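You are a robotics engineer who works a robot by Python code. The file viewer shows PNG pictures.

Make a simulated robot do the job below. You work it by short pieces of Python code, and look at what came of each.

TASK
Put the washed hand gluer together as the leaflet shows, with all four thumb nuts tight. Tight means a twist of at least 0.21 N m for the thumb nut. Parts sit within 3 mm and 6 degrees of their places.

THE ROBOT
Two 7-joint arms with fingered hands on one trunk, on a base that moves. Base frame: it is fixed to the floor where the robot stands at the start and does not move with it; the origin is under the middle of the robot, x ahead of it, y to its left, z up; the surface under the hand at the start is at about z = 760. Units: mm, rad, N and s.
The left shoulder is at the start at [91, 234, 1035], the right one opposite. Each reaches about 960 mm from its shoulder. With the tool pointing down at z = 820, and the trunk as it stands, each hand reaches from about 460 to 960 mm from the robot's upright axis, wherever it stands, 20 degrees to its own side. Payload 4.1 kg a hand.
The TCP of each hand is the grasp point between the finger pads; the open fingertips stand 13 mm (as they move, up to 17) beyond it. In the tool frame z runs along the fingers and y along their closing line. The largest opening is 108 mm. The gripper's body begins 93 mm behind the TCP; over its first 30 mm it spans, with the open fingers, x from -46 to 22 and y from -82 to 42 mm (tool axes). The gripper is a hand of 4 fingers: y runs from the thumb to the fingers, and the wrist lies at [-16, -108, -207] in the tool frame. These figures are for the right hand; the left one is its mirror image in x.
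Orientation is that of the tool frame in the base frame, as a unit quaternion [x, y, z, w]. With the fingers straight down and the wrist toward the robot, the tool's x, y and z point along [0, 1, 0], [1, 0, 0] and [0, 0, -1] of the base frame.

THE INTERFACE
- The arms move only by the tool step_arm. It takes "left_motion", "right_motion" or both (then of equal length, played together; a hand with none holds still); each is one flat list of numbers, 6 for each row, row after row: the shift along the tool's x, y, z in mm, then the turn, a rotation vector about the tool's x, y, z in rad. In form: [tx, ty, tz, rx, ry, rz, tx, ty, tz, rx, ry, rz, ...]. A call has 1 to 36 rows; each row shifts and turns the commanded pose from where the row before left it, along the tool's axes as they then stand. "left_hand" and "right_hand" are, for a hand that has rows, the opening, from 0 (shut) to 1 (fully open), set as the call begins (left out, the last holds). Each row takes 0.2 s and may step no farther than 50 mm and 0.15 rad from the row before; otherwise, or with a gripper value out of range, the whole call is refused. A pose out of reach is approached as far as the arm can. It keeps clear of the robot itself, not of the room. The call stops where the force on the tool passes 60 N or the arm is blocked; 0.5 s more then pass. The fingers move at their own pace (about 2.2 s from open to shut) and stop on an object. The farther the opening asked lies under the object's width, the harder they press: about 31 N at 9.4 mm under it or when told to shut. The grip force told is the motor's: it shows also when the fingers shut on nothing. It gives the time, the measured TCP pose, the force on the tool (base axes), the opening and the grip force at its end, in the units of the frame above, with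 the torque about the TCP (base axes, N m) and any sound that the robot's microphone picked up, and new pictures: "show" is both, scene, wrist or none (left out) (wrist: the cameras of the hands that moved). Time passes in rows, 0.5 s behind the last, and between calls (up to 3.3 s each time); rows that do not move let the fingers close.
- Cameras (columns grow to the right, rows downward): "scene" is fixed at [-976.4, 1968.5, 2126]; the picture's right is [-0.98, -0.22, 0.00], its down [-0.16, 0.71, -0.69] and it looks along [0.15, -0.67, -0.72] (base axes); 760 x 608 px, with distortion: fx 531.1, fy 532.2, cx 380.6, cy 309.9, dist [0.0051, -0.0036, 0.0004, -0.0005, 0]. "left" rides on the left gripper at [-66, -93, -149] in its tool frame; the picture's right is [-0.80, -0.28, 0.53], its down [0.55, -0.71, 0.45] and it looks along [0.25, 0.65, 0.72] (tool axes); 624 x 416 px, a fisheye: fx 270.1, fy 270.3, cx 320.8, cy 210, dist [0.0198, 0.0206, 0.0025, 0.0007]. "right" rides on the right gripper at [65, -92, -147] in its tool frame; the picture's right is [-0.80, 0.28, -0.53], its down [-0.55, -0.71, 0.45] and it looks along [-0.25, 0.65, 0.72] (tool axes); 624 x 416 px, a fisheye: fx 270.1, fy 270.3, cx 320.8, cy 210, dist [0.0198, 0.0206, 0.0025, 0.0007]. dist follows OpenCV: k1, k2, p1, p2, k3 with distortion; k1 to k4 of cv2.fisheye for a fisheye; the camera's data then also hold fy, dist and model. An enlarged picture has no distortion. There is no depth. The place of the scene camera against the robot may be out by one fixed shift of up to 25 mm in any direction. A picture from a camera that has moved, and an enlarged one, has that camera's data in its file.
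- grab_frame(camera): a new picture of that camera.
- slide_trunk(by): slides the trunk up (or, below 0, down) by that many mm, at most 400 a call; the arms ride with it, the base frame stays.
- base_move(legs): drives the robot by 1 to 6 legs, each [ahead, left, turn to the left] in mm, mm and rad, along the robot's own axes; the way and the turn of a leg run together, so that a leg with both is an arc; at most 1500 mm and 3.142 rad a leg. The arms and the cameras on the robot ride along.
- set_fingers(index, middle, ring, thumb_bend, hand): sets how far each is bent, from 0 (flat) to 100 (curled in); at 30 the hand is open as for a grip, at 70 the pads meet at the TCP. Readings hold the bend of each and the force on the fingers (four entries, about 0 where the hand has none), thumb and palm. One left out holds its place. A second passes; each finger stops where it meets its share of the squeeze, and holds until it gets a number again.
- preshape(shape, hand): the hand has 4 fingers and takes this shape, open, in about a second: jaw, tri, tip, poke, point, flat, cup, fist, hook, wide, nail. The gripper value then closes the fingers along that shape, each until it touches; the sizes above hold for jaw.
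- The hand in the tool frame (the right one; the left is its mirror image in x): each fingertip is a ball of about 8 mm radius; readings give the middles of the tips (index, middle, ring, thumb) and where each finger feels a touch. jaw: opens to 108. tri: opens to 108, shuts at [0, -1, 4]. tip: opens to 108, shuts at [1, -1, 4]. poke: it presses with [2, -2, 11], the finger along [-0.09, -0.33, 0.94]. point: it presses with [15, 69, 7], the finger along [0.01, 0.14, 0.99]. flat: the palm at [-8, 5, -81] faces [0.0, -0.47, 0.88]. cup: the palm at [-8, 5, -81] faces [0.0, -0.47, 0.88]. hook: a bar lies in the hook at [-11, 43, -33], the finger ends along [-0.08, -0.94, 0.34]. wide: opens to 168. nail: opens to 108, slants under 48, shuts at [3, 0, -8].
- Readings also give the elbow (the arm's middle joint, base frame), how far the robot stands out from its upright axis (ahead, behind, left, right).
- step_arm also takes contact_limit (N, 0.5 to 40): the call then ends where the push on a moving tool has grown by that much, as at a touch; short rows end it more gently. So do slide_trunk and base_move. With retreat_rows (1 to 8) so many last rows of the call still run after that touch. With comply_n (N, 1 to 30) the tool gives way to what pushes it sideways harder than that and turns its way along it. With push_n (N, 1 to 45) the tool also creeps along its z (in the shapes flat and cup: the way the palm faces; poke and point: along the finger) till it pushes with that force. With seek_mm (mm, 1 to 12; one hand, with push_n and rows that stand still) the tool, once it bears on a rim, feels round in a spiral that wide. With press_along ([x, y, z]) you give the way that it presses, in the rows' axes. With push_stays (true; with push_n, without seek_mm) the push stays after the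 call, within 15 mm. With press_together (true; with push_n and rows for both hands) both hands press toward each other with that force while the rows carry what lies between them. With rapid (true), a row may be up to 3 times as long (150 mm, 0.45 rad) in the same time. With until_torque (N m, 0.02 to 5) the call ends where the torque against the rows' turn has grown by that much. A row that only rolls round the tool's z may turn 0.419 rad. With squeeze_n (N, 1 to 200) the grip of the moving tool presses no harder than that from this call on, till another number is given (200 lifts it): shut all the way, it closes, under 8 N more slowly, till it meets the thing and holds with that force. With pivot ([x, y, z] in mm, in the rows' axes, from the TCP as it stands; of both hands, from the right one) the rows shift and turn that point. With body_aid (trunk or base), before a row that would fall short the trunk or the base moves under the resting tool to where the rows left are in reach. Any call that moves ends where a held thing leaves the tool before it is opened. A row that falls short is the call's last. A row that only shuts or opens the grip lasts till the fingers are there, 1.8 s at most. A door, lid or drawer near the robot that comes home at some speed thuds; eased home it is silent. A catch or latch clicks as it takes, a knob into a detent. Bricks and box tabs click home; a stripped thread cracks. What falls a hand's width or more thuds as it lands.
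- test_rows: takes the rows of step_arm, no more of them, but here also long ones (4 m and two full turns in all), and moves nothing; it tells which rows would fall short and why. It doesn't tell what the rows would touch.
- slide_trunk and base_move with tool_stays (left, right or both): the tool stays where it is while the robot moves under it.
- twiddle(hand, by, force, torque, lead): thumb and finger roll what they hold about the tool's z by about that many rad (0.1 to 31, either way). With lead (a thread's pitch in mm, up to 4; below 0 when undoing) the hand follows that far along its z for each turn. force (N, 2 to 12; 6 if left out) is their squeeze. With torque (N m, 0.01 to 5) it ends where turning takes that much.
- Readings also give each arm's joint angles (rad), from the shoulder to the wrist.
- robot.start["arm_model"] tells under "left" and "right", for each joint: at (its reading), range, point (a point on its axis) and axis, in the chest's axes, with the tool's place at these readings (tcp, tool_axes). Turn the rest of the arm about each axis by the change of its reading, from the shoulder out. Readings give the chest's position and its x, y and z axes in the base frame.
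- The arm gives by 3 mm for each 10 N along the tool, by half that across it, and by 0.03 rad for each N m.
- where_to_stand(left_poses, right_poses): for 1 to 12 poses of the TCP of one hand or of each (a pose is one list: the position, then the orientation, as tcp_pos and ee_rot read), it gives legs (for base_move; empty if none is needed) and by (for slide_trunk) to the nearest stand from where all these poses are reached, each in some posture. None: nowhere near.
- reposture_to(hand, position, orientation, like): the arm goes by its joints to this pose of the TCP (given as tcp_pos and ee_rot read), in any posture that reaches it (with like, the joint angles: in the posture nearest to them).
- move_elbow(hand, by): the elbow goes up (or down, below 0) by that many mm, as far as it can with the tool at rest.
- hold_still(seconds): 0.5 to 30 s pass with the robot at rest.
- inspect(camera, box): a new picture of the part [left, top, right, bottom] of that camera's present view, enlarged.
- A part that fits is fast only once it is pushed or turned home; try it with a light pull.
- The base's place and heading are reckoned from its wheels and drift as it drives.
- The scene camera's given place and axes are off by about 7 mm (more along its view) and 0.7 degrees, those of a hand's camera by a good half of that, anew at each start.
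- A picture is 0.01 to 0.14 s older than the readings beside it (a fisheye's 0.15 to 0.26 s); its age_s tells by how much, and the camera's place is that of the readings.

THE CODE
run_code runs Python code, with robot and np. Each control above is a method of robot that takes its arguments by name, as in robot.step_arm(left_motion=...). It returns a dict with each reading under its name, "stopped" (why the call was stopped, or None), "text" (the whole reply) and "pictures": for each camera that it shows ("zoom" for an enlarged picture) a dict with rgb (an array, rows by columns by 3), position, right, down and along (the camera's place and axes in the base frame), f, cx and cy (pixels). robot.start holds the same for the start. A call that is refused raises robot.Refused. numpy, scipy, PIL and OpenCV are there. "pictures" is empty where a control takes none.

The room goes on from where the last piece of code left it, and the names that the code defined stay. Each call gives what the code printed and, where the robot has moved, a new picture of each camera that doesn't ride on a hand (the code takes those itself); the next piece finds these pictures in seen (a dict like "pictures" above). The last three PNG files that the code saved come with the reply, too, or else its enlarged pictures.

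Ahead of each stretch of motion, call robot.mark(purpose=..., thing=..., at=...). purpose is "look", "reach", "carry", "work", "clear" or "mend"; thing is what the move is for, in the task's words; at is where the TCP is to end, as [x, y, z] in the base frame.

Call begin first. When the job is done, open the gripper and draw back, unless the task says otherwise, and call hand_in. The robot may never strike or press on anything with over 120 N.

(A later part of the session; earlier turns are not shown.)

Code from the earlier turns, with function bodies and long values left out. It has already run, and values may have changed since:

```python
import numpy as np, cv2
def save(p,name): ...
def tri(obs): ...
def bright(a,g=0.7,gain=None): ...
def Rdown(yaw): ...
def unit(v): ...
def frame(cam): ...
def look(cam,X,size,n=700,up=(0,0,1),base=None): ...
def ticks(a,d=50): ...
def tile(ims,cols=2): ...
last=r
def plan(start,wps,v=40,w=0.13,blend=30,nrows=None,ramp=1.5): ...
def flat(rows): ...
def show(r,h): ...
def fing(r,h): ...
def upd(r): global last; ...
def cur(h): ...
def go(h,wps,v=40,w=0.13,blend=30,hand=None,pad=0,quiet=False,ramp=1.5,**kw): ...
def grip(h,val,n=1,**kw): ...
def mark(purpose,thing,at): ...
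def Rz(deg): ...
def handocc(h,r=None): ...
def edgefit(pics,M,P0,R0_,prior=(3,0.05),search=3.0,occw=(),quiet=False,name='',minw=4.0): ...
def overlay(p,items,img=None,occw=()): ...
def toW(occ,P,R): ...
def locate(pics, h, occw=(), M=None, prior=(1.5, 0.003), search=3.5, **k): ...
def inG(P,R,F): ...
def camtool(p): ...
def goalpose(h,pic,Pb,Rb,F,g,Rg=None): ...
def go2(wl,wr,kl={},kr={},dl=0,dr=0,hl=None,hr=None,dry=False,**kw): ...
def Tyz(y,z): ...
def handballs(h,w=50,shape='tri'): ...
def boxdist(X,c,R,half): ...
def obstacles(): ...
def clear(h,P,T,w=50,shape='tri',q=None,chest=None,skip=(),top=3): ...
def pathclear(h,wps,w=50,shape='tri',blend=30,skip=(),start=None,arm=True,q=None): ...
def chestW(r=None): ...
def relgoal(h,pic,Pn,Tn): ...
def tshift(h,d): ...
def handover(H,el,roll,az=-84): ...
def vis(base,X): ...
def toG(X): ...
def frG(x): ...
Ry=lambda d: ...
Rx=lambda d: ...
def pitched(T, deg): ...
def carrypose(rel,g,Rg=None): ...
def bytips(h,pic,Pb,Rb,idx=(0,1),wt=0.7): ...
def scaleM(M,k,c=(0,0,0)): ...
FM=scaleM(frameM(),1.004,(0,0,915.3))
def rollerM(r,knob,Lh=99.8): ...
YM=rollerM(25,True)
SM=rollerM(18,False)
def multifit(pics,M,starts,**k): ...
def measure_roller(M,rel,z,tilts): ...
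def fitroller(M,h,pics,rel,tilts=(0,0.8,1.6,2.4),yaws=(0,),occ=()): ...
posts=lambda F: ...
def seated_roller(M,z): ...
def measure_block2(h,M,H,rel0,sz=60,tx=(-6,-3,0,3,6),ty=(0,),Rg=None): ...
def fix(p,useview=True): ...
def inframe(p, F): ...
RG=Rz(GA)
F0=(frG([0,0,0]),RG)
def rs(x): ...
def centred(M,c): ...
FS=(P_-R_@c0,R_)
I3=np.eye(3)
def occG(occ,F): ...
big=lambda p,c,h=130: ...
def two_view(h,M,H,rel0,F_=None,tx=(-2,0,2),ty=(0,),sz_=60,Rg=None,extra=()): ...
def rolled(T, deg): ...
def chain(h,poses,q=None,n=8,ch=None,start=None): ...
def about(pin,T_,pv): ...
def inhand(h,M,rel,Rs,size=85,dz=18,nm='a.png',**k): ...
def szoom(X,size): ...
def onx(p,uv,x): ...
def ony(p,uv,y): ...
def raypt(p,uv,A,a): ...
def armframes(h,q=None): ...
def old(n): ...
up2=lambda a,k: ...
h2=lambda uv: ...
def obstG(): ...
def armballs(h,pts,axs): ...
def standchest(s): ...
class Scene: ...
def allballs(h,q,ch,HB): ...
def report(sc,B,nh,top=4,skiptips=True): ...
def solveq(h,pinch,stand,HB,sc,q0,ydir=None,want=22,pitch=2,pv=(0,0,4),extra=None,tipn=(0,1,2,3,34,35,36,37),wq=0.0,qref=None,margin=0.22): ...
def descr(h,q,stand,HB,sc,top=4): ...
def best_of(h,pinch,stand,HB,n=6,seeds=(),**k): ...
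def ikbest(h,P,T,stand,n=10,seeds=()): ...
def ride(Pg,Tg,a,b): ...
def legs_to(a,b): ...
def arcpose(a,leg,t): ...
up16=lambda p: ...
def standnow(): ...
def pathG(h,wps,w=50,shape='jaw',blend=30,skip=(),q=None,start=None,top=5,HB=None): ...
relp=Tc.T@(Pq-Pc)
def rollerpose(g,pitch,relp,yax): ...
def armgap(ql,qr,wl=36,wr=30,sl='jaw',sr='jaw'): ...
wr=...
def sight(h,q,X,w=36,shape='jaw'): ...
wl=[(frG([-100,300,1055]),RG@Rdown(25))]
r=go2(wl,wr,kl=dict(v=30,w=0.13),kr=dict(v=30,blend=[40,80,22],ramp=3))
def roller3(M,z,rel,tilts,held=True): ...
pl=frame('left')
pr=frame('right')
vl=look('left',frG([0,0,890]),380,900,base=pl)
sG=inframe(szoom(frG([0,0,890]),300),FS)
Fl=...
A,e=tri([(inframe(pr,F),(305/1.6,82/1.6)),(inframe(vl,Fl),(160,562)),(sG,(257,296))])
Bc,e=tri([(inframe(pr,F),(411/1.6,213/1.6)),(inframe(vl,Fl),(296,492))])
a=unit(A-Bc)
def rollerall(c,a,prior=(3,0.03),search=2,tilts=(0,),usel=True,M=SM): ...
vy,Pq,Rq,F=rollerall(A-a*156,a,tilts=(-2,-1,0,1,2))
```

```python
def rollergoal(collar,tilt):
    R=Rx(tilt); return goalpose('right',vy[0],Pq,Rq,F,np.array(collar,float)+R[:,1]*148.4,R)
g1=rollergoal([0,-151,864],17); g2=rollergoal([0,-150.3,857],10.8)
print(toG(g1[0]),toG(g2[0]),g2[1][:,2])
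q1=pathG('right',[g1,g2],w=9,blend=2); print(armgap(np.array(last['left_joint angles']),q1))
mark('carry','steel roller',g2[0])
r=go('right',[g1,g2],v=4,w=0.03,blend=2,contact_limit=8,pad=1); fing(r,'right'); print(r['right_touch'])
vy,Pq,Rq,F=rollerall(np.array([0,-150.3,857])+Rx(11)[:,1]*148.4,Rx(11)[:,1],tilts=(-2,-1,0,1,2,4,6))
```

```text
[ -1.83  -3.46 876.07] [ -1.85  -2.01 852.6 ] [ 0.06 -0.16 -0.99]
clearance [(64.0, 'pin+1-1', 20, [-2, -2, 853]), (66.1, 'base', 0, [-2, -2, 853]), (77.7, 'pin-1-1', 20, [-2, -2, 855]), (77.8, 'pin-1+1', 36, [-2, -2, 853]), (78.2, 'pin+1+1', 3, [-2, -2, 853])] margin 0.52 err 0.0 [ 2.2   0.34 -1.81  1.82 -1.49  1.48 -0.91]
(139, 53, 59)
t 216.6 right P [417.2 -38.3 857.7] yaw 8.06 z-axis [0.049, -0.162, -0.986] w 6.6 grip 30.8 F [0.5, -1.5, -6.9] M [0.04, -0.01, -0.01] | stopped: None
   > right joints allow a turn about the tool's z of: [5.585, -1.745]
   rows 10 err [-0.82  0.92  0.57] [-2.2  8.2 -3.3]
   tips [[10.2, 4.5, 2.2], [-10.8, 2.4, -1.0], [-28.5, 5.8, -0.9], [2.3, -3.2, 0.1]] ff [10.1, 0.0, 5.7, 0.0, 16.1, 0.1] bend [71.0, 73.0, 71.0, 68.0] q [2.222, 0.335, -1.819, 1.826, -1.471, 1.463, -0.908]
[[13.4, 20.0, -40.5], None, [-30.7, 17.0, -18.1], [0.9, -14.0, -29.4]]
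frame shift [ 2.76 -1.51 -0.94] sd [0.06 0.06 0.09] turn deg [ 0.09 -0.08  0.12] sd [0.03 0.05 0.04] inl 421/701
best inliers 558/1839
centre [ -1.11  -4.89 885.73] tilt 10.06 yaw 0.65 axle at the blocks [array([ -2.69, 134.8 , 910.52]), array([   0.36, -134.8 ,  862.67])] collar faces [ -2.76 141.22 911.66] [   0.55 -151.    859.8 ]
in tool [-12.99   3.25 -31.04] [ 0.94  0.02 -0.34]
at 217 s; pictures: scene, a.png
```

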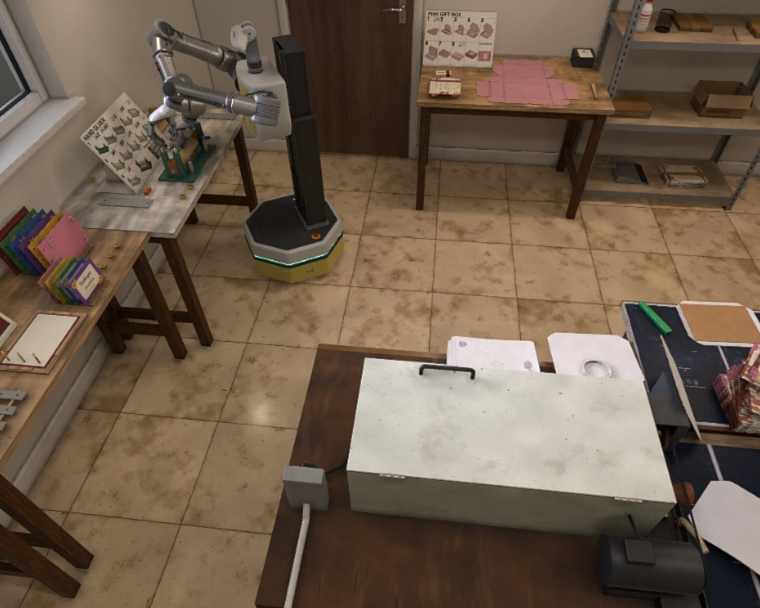

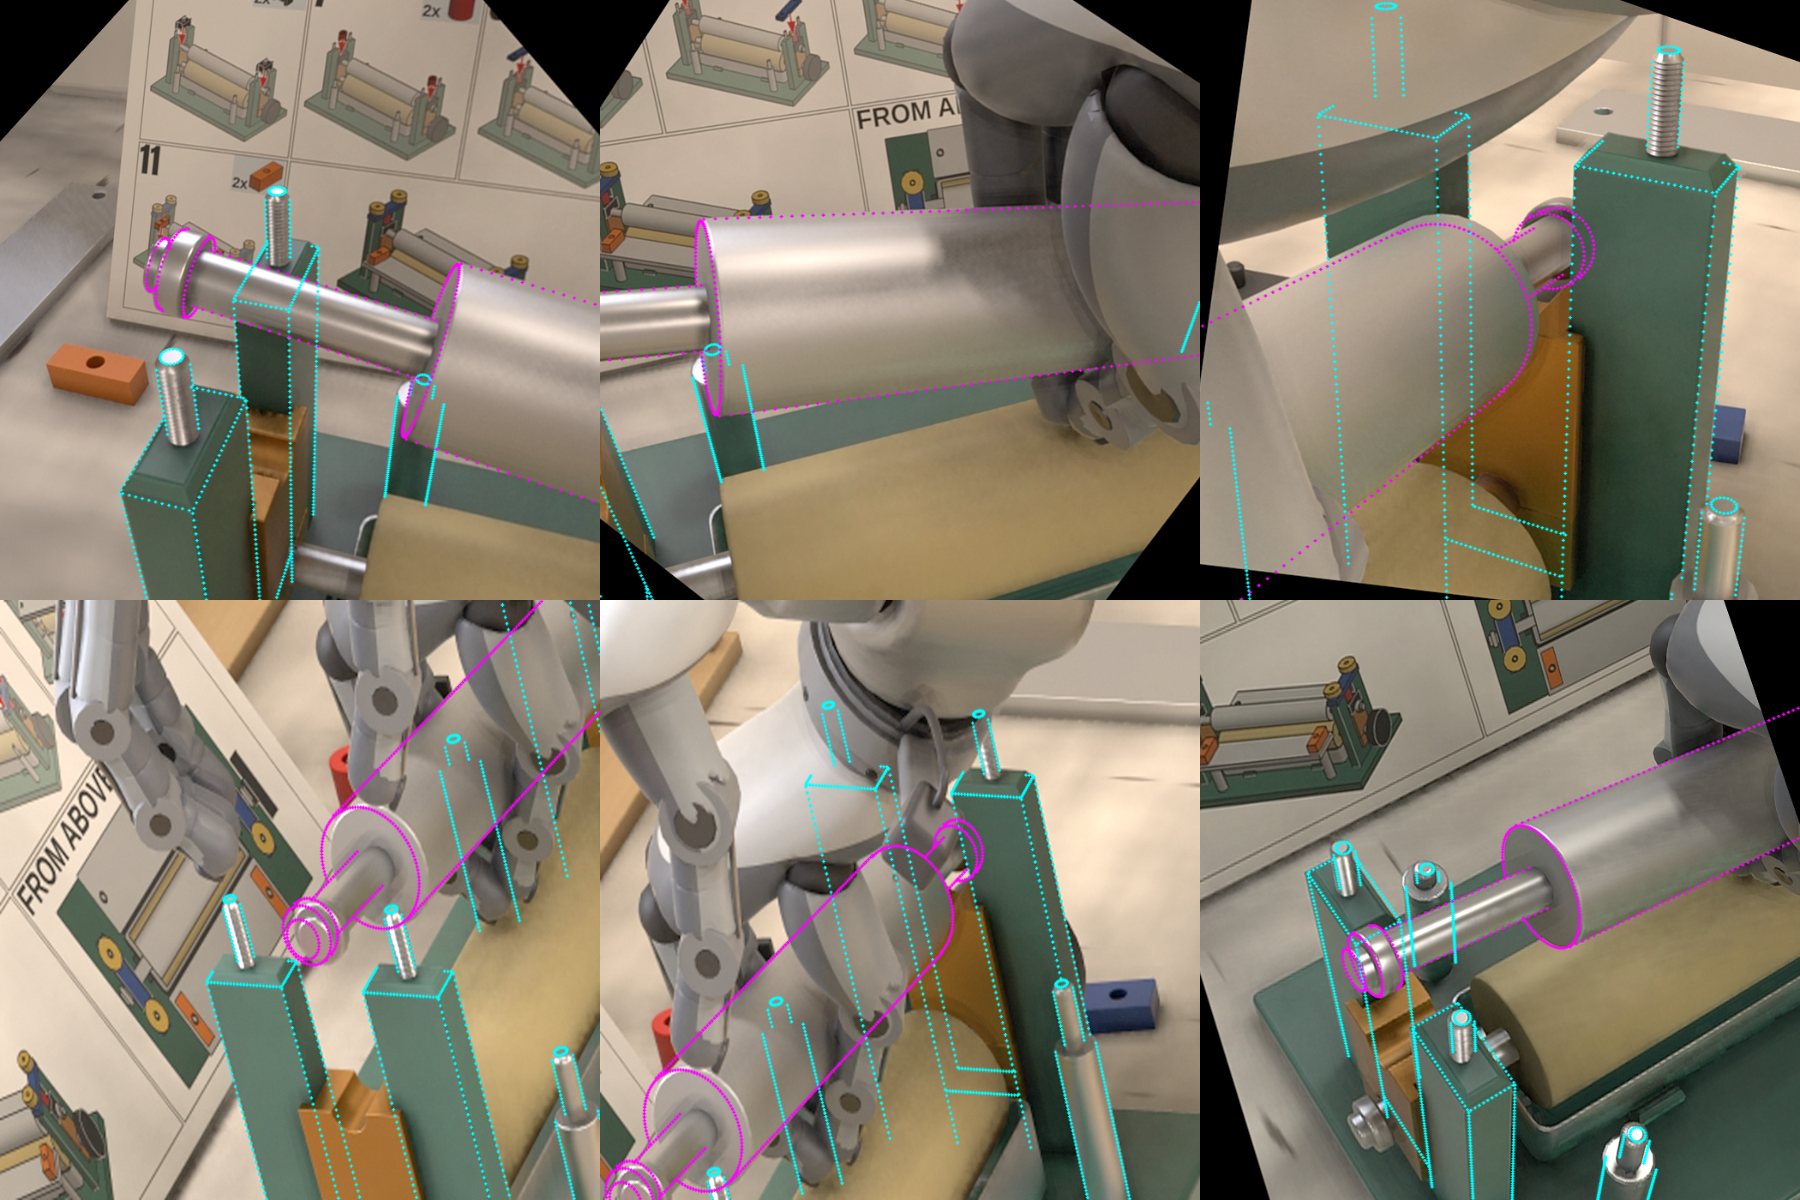

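```python
R=Rz(-0.7)@Rx(10.2); g2=goalpose('right',vy[0],Pq,Rq,F,np.array([0,-150,855.3])+R[:,1]*148.4,R); print(toG(g2[0])-toG(cur('right')[0]))
r=go('right',[g2],v=2,w=0.03,contact_limit=4); fing(r,'right')
r=grip('right',0.16,n=3); print(r['right_touch'])
vy,Pq,Rq,F=rollerall(np.array([0,-150,856])+Rx(8)[:,1]*148.4,Rx(8)[:,1],tilts=(-3,-2,-1,0,1,2),search=4)
```

```text
[ 3.06  1.08 -4.13]
t 217.9 right P [422.5 -36.4 853.3] yaw 7.13 z-axis [0.055, -0.161, -0.986] w 6.2 grip 30.9 F [0.4, 0.4, -7.0] M [0.07, 0.04, 0.01] | stopped: None
   > right joints allow a turn about the tool's z of: [5.585, -1.745]
   rows 4 err [ 2.38  0.58 -0.27] [-0.2 -8.6  7.3]
   tips [[10.2, 4.5, 2.2], [-10.8, 2.4, -1.0], [-27.7, 5.9, -2.3], [2.5, -1.6, -1.0]] ff [11.8, 0.0, 4.7, 0.0, 16.9, 0.1] bend [71.0, 73.0, 71.0, 68.0] q [2.215, 0.328, -1.827, 1.815, -1.475, 1.466, -0.897]
t 220.1 right P [421.2 -35.6 852.1] yaw 7.20 z-axis [0.053, -0.159, -0.986] w 18.2 grip 0.0 F [-1.2, 0.5, -7.2] M [0.07, 0.01, 0.08] | stopped: None
   > right joints allow a turn about the tool's z of: [5.585, -1.745]
   tips [[6.7, 12.8, 3.0], [-11.5, 7.6, -0.9], [-27.1, 11.2, -1.7], [0.9, -10.0, 0.3]] ff [2.1, 1.0, 4.9, 0.0, 7.1, 0.1] bend [68.0, 71.0, 68.0, 63.0] q [2.213, 0.326, -1.829, 1.817, -1.478, 1.464, -0.894]
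[[9.6, 19.9, -21.1], [-11.9, 8.4, -7.1], [-28.0, 10.0, -6.4], [-0.4, -13.3, -15.8]]
frame shift [ 2.15 -1.06  0.08] sd [0.07 0.06 0.09] turn deg [0.24 0.03 0.19] sd [0.04 0.05 0.04] inl 394/710
best inliers 282/1729
centre [  0.9   -1.62 875.91] tilt 5.73 yaw -0.14 axle at the blocks [array([  1.24, 134.8 , 889.6 ]), array([   0.57, -134.8 ,  862.54])] collar faces [  1.27 146.04 890.73] [   0.54 -149.28  861.09]
in tool [ -9.57   1.11 -27.43] [ 0.96  0.02 -0.26]
at 220 s; pictures: scene, a.png
```

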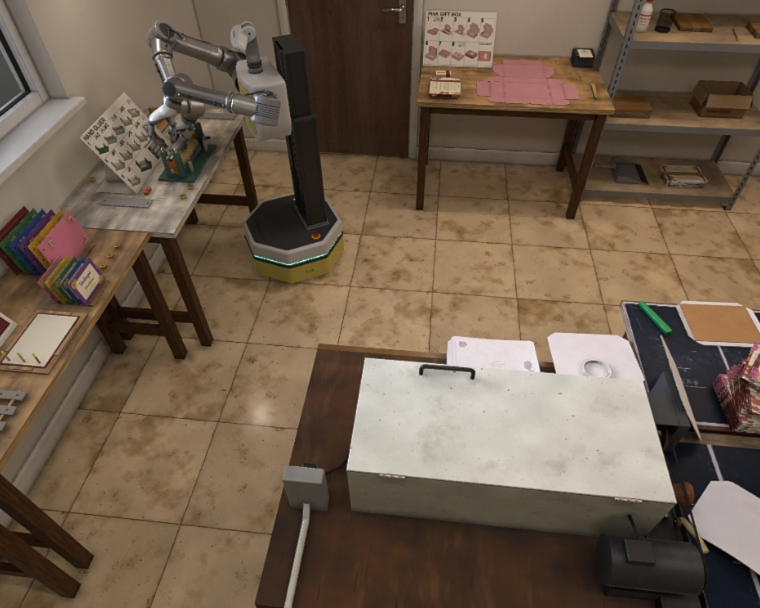

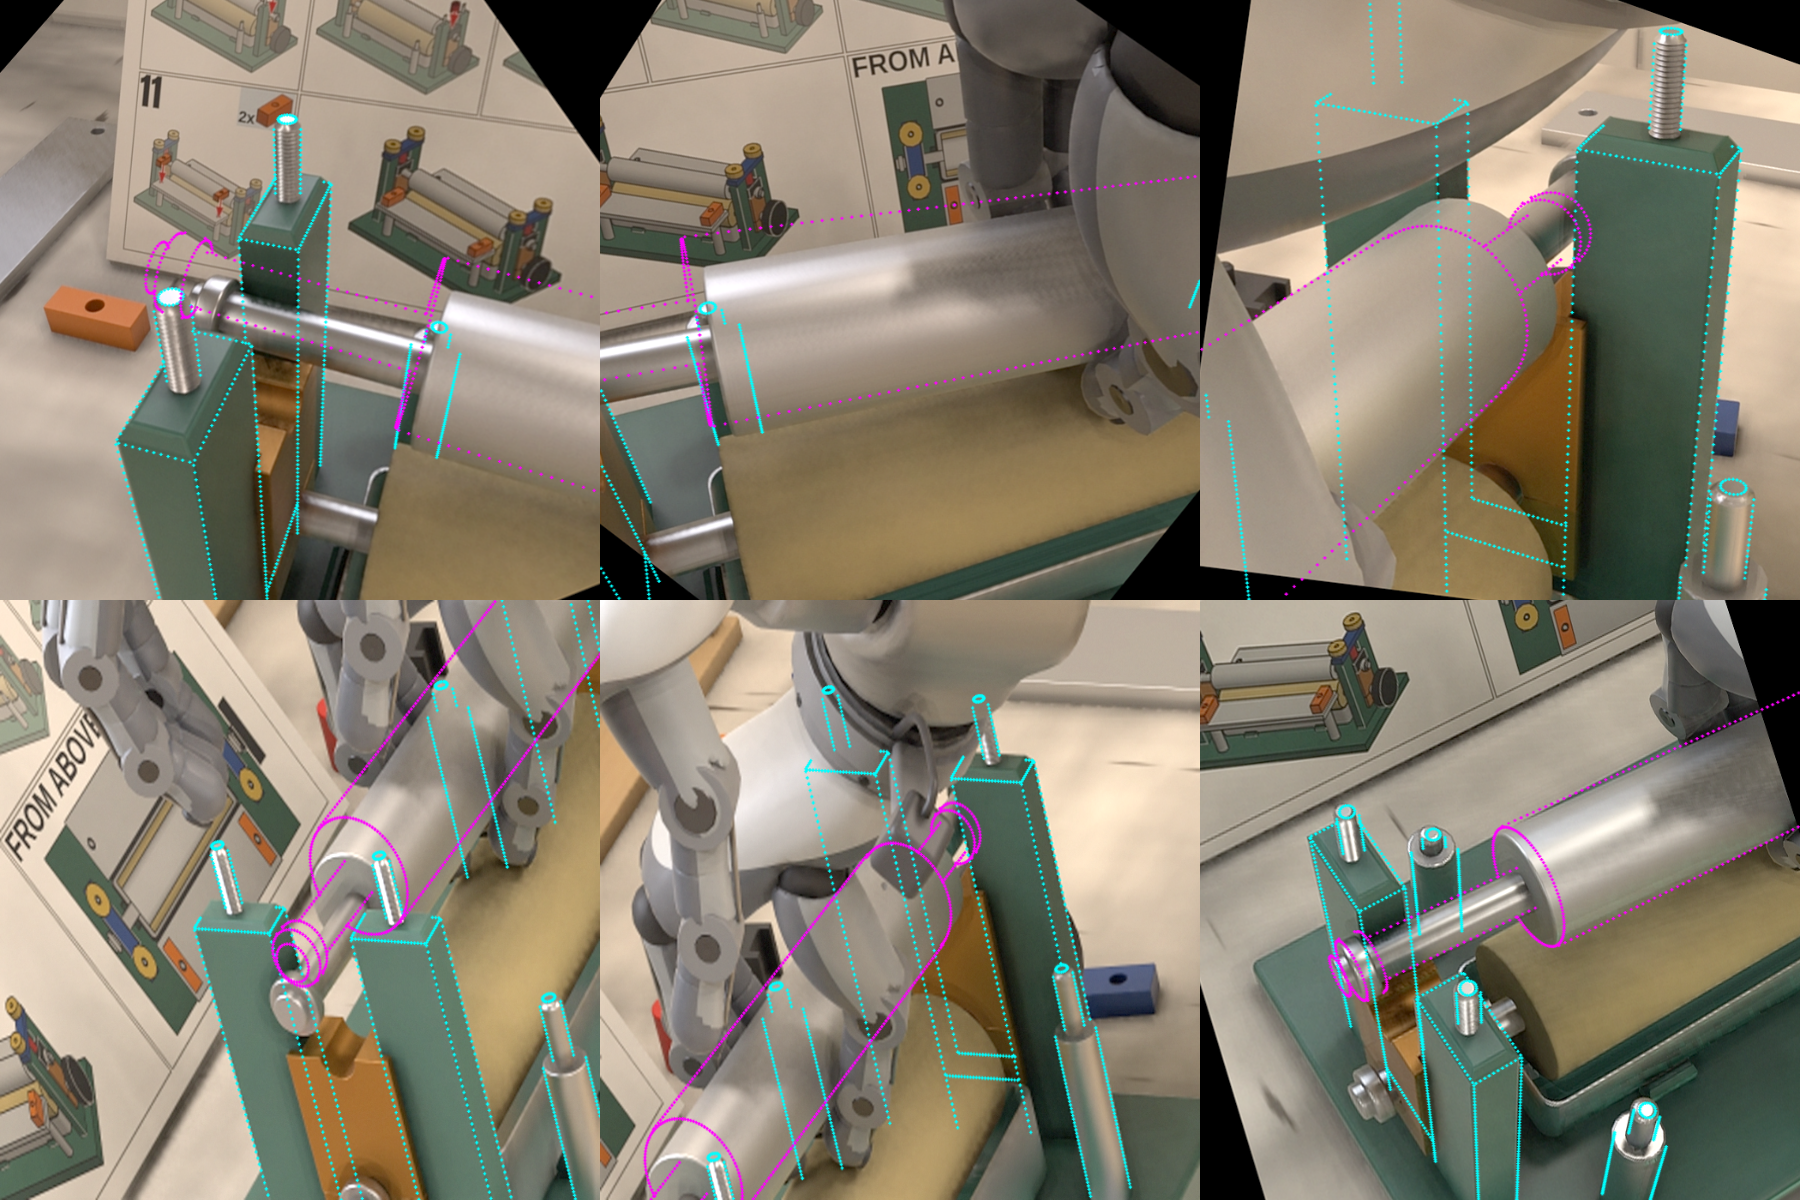

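```python
vy,Pq,Rq,F=rollerall(np.array([2,-2,872.]),Rx(1)[:,1],tilts=(-1.5,-0.7,0,0.7,1.5),search=5)
```

```text
frame shift [ 2.28 -0.95  0.  ] sd [0.07 0.07 0.09] turn deg [0.17 0.   0.11] sd [0.04 0.05 0.04] inl 379/696
best inliers 385/1589
centre [  2.65  -4.46 870.79] tilt 2.66 yaw -0.43 axle at the blocks [array([  3.68, 134.8 , 877.26]), array([   1.68, -134.8 ,  864.73])] collar faces [  3.75 143.78 877.68] [   1.55 -152.69  863.9 ]
in tool [-11.4    2.77 -21.8 ] [ 0.98  0.03 -0.21]
at 220 s; pictures: a.png
```

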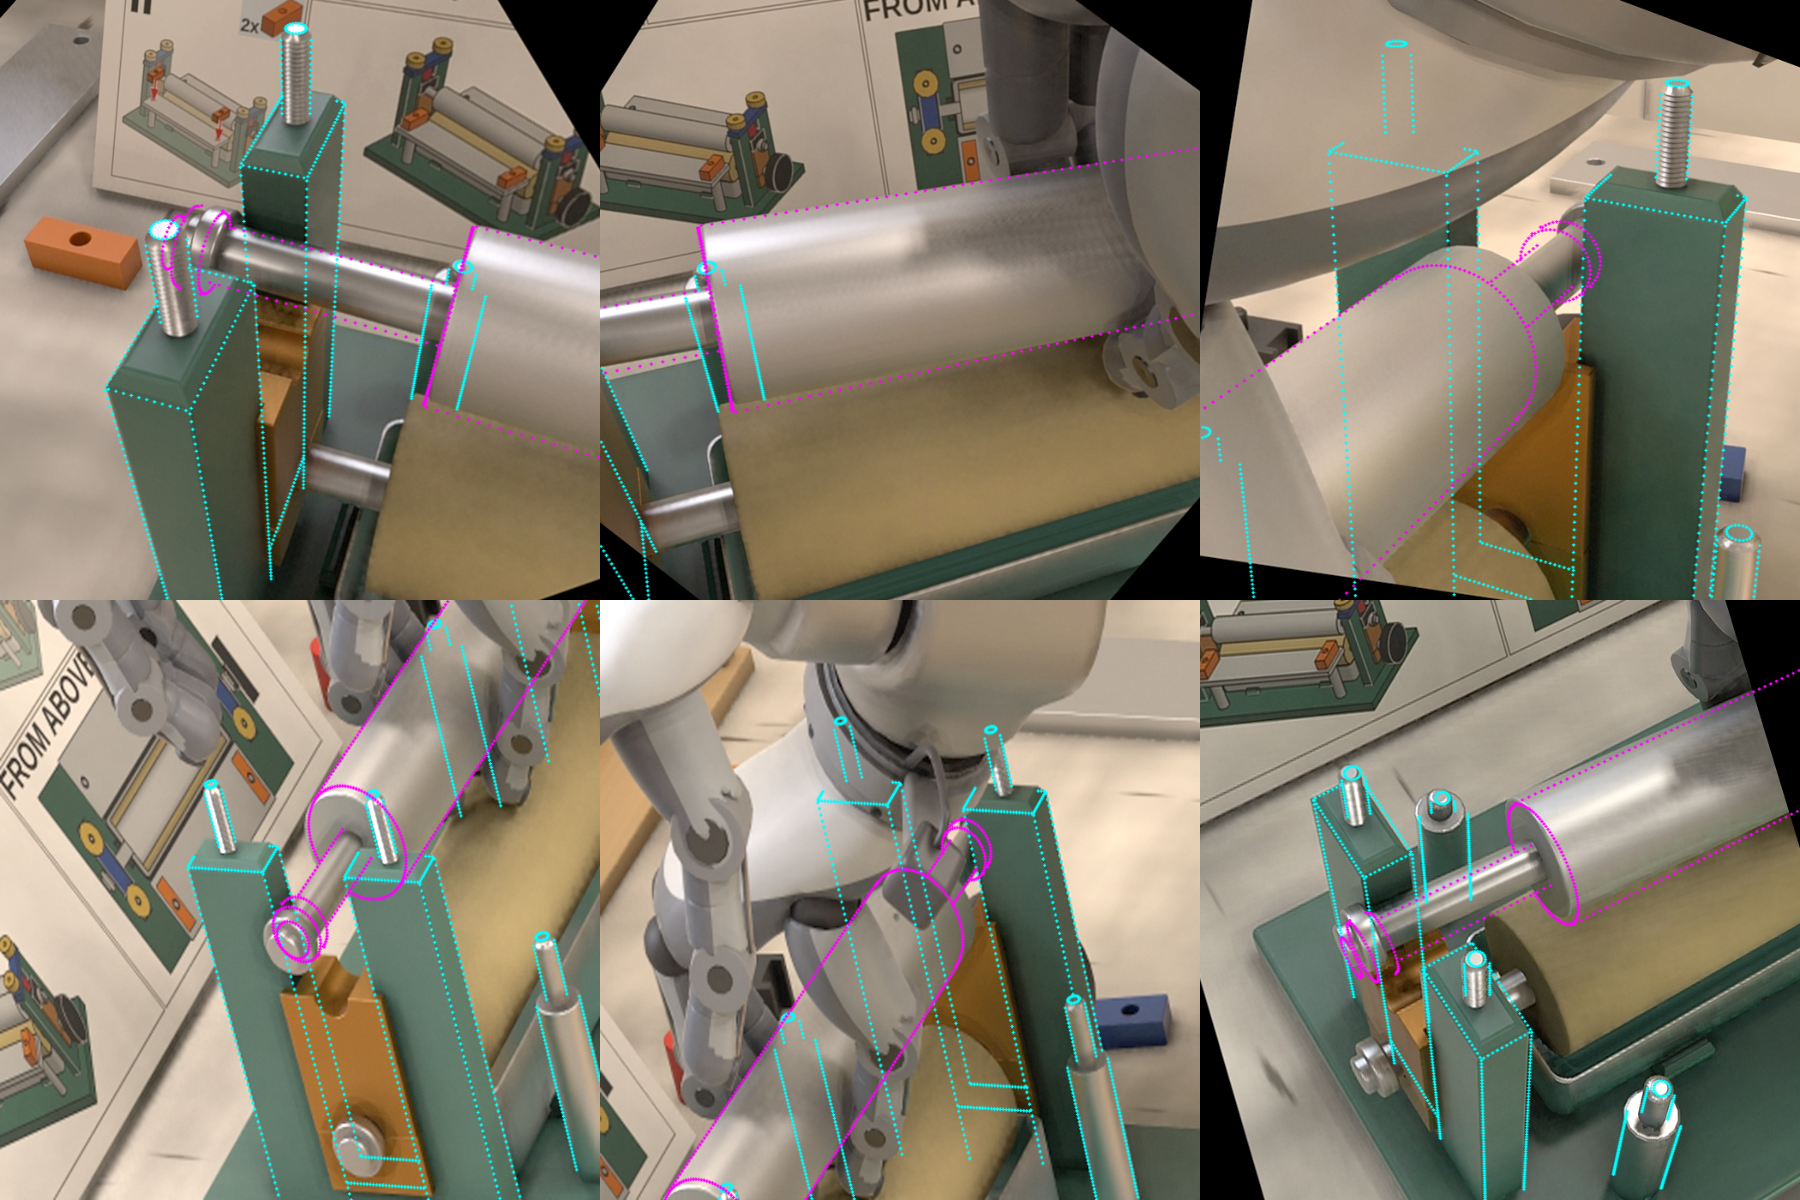

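```python
def rollerall(c,a,prior=(3,0.03),search=2,tilts=(0,),yaws=(0,),M=SM,zs=(0,)):
    b=frame('right'); pts_=[c+a*t for t in (125,60,-120)]; vy=[look('right',frG(x),120,700,base=b) for x in pts_]
    vw=[look('right',frG([0,135,870]),120,700,base=b),look('right',frG([0,-130,860]),120,700,base=b)]
    x=unit(np.cross(a,[0,0,1])); R0_=np.stack([x,a,np.cross(x,a)],1)
    F=locate(vw,'right',occw=toW(M['occ'],frG(c),RG@R0_)+toW(YM['occ'],frG([0,0,811]),RG))
    pics=[inframe(v,F) for v in vy]+[inframe(szoom(frG(x),150),FS) for x in (pts_[0],pts_[2])]
    pics.append(inframe(look('left',frG(c+a*110),160,700),Fl))
    oc=occG(handocc('right')[:4]+handocc('left'),F0)+posts((np.zeros(3),I3))
    p,R_=multifit(pics,M,[(c+[0,0,z],Rz(w)@R0_@Rx(t)) for t in tilts for w in yaws for z in zs],prior=prior,search=search,depth=1,occw=oc); y=R_[:,1]
    print('centre',p,'tilt %.2f yaw %.2f'%(np.degrees(np.arcsin(y[2])),np.degrees(np.arctan2(-y[0],y[1]))),'axle at the blocks',[p+y*((s*134.8-p[1])/y[1]) for s in (1,-1)],'collar faces',p+y*148.4,p-y*148.4)
    x=unit(np.cross(y,[0,0,1])); R_=np.stack([x,y,np.cross(x,y)],1)
    save(tile([cv2.resize(overlay(v,[(FM,np.zeros(3),I3),(M,p,R_)]),(600,600)) for v in pics],3),'a.png')
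    Pc,Tc=camtool(vy[0]); Pq,Rq=F[0]+F[1]@p,F[1]@R_; print('in tool',Tc.T@(Pq-Pc),Tc.T@Rq[:,1])
    return vy,Pq,Rq,F
vy,Pq,Rq,F=rollerall(np.array([1.5,-4,872.]),Rx(0.5)[:,1],tilts=(-0.8,0,0.8),yaws=(-1.5,-2.3,-3),search=2.5)
```

```text
frame shift [ 2.19 -1.02  0.05] sd [0.07 0.06 0.09] turn deg [0.23 0.02 0.16] sd [0.04 0.05 0.04] inl 396/716
best inliers 486/1373
centre [  1.53  -5.05 871.9 ] tilt 0.39 yaw -3.15 axle at the blocks [array([  9.23, 134.8 , 872.85]), array([  -5.61, -134.8 ,  871.01])] collar faces [  9.69 143.13 872.91] [  -6.62 -153.22  870.89]
in tool [-12.25   1.59 -22.87] [ 0.98  0.07 -0.17]
at 220 s; pictures: a.png
```

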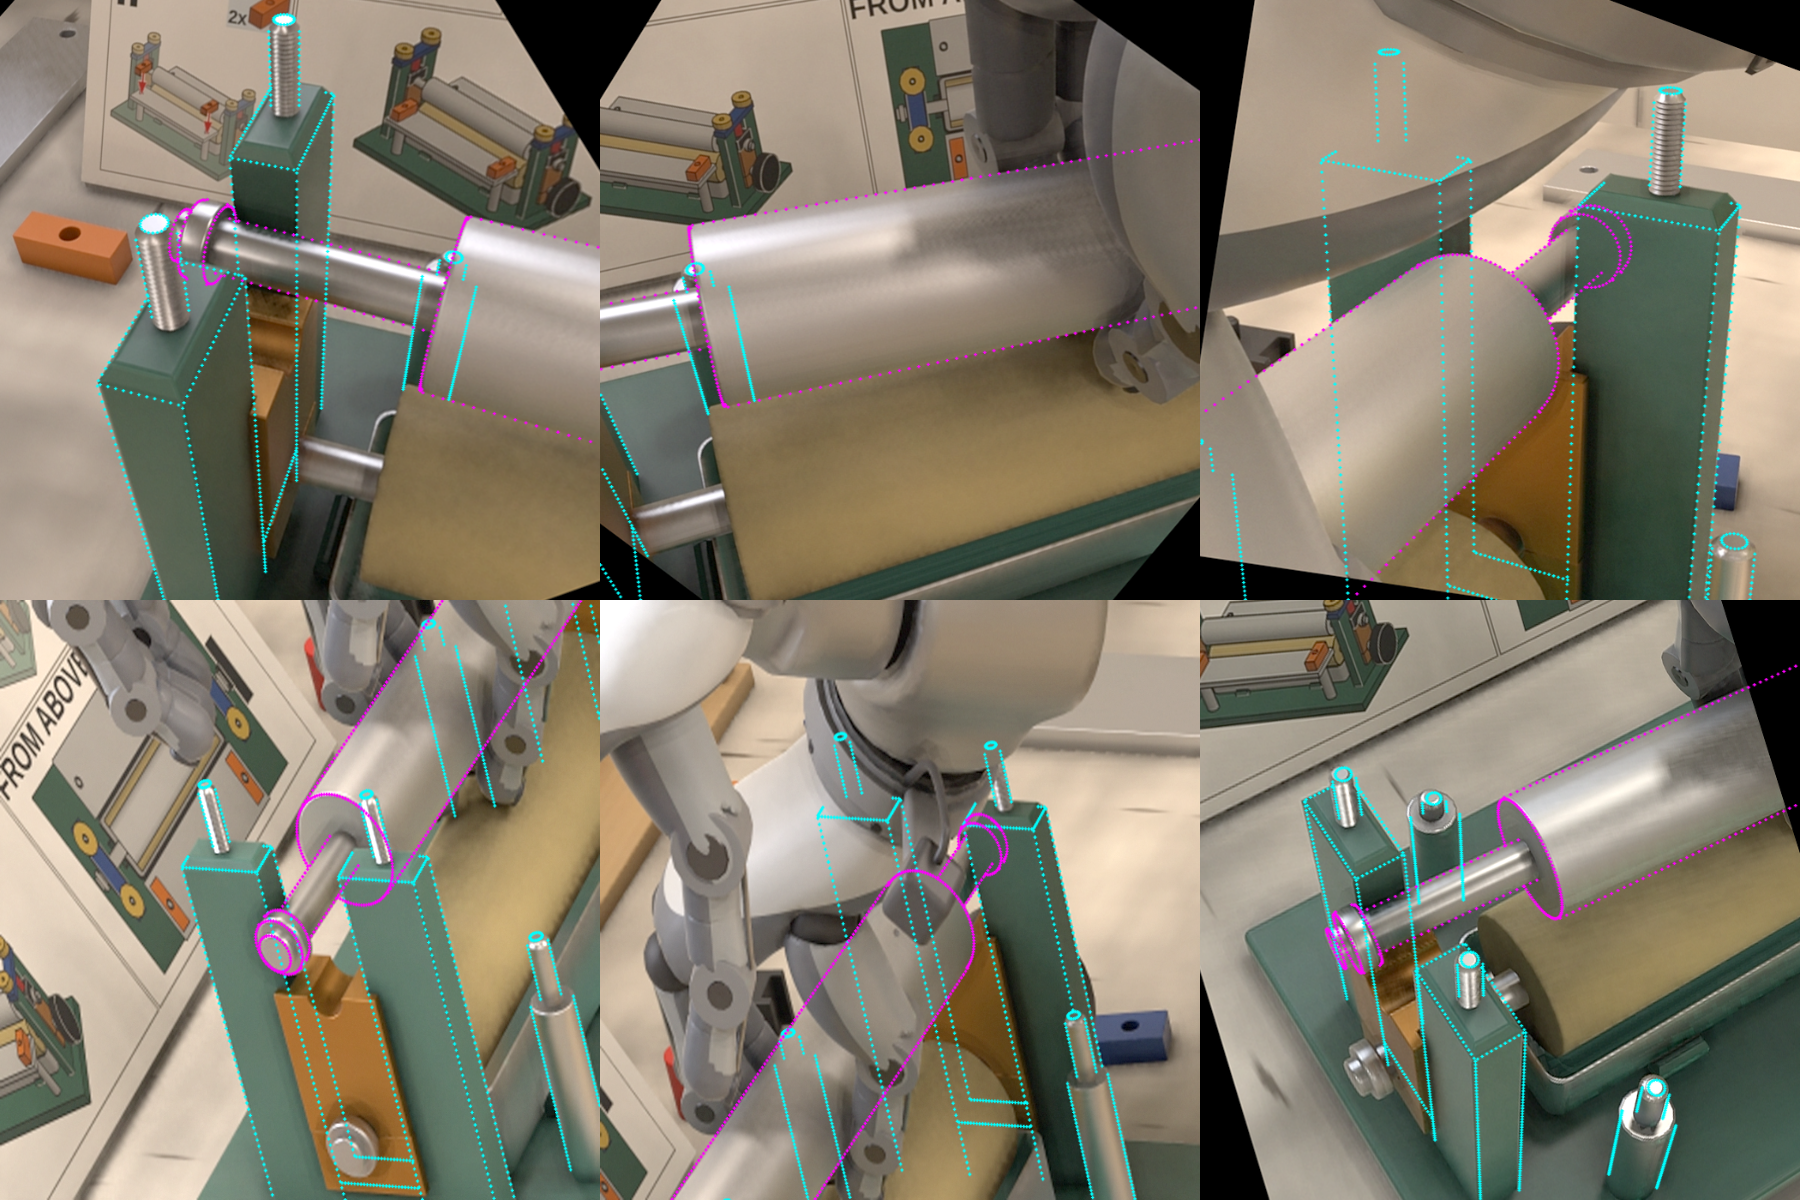

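```python
g2=goalpose('right',vy[0],Pq,Rq,F,[-0.3,0,872],Rz(0.4)@Rx(0.39)); print(toG(g2[0])-toG(cur('right')[0]))
mark('carry','steel roller',g2[0])
r=go('right',[g2],v=2.5,w=0.025,pad=1); fing(r,'right')
vy,Pq,Rq,F=rollerall(np.array([0,0,871.]),Rx(0.3)[:,1],tilts=(-1.6,-0.8,0,0.8,1.6),yaws=(-0.8,0,0.8),search=2.5)
```

```text
[-2.36  4.97  0.12]
t 221.6 right P [419.1 -30.7 850.5] yaw 10.31 z-axis [0.063, -0.154, -0.986] w 17.1 grip 0.1 F [1.7, -0.5, -4.5] M [0.1, -0.04, -0.03] | stopped: None
   > right joints allow a turn about the tool's z of: [5.585, -1.745]
   rows 5 err [ 0.79  0.22 -1.72] [ 1.5 -1.  -7.6]
   tips [[8.2, 13.5, 3.2], [-12.0, 6.9, -0.4], [-27.0, 9.4, -1.9], [1.4, -9.8, 0.2]] ff [9.5, 1.4, 5.9, 0.0, 13.2, 0.1] bend [67.0, 71.0, 70.0, 64.0] q [2.215, 0.325, -1.822, 1.822, -1.503, 1.449, -0.925]
frame shift [ 1.34 -1.77 -0.5 ] sd [0.07 0.06 0.08] turn deg [ 0.18 -0.03 -0.04] sd [0.04 0.05 0.04] inl 418/724
best inliers 541/1419
centre [  2.29   0.18 870.28] tilt -0.82 yaw -0.74 axle at the blocks [array([  4.03, 134.8 , 868.34]), array([   0.55, -134.8 ,  872.21])] collar faces [  4.21 148.55 868.15] [   0.38 -148.19  872.4 ]
in tool [-11.91   3.74 -21.  ] [ 0.99  0.08 -0.15]
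at 222 s; pictures: scene, a.png
```

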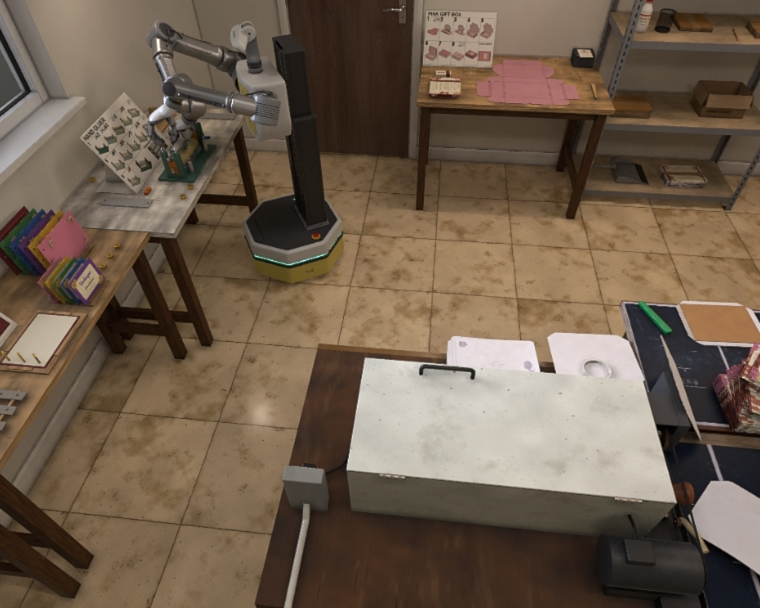

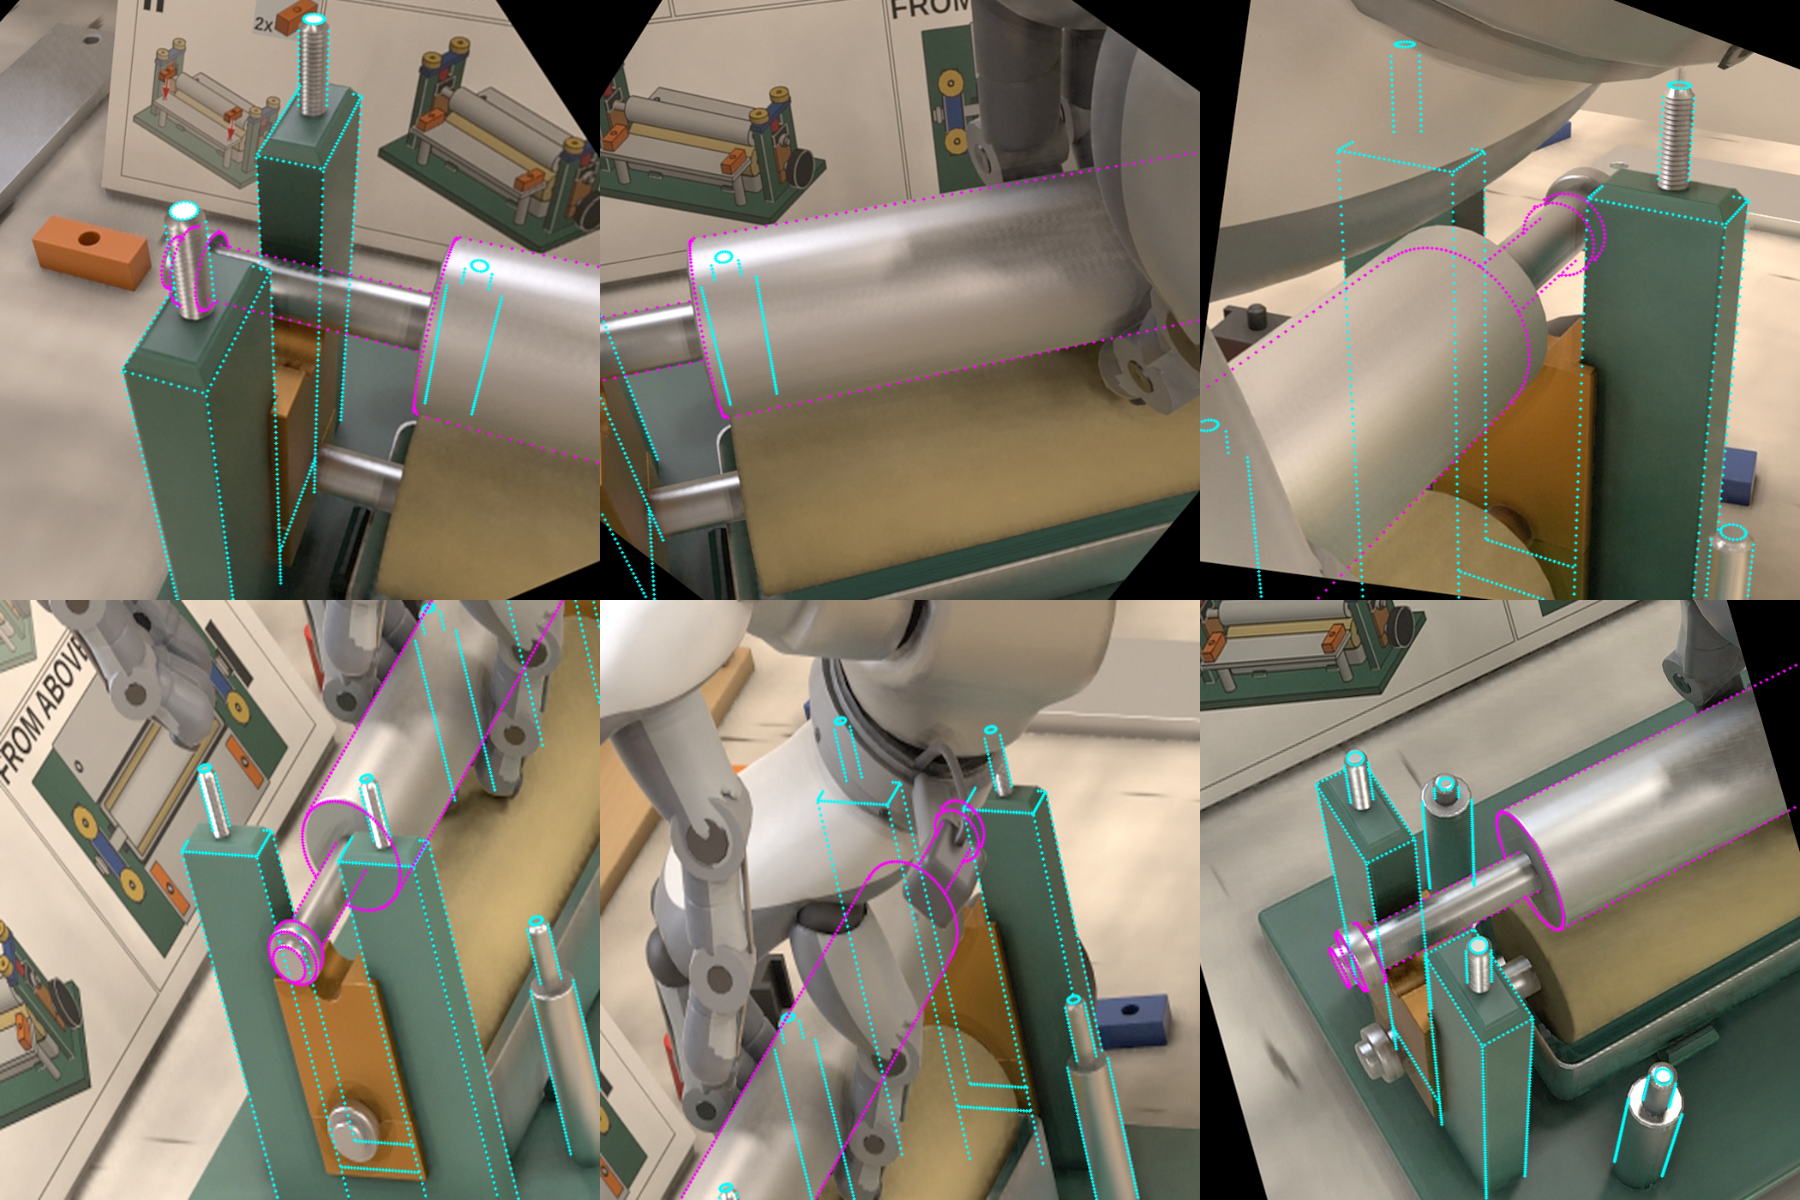

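```python
P,T=cur('right'); g2=(P+RG@[-1.6,0,0.5],Rz(-0.9)@T)
rows=np.vstack([plan((P,T),[g2],v=2,w=0.02),np.zeros((2,6))])
r=upd(robot.step_arm(right_motion=flat(rows),right_hand=0.245)); show(r,'right'); fing(r,'right'); print(r['right_touch'])
vy,Pq,Rq,F=rollerall(np.array([0,0,865.]),Rx(0)[:,1],tilts=(-2.5,-1.2,0,1.2,2.5),yaws=(-1.2,0,1.2),zs=(0,),search=5)
```

```text
t 223.2 right P [417.7 -31.2 853.9] yaw 9.89 z-axis [0.061, -0.156, -0.986] w 27.7 grip 0.0 F [1.7, 0.7, -1.0] M [0.0, 0.05, 0.02] | stopped: None
   > right joints allow a turn about the tool's z of: [5.585, -1.745]
   tips [[9.3, 20.5, 4.0], [-10.5, 21.2, 4.1], [-28.2, 21.8, -0.1], [-0.8, -21.3, 2.7]] ff [0.8, 0.3, 0.4, 0.0, 0.5, 0.0] bend [61.0, 60.0, 60.0, 60.0] q [2.217, 0.323, -1.817, 1.817, -1.492, 1.456, -0.925]
[[8.7, 16.6, -0.8], [-10.4, 14.6, 0.2], [-27.2, 15.9, -2.2], [-1.8, -16.0, -3.0]]
frame shift [ 2.76 -1.93  0.04] sd [0.07 0.06 0.08] turn deg [ 0.03 -0.02  0.08] sd [0.04 0.05 0.04] inl 432/755
best inliers 408/1246
centre [ -3.    -0.14 859.39] tilt -1.45 yaw -1.33 axle at the blocks [array([  0.14, 134.8 , 855.98]), array([  -6.13, -134.8 ,  862.79])] collar faces [  0.46 148.18 855.64] [  -6.45 -148.45  863.14]
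in tool [-10.34   0.12  -8.39] [ 0.99  0.08 -0.14]
at 223 s; pictures: scene, a.png
```

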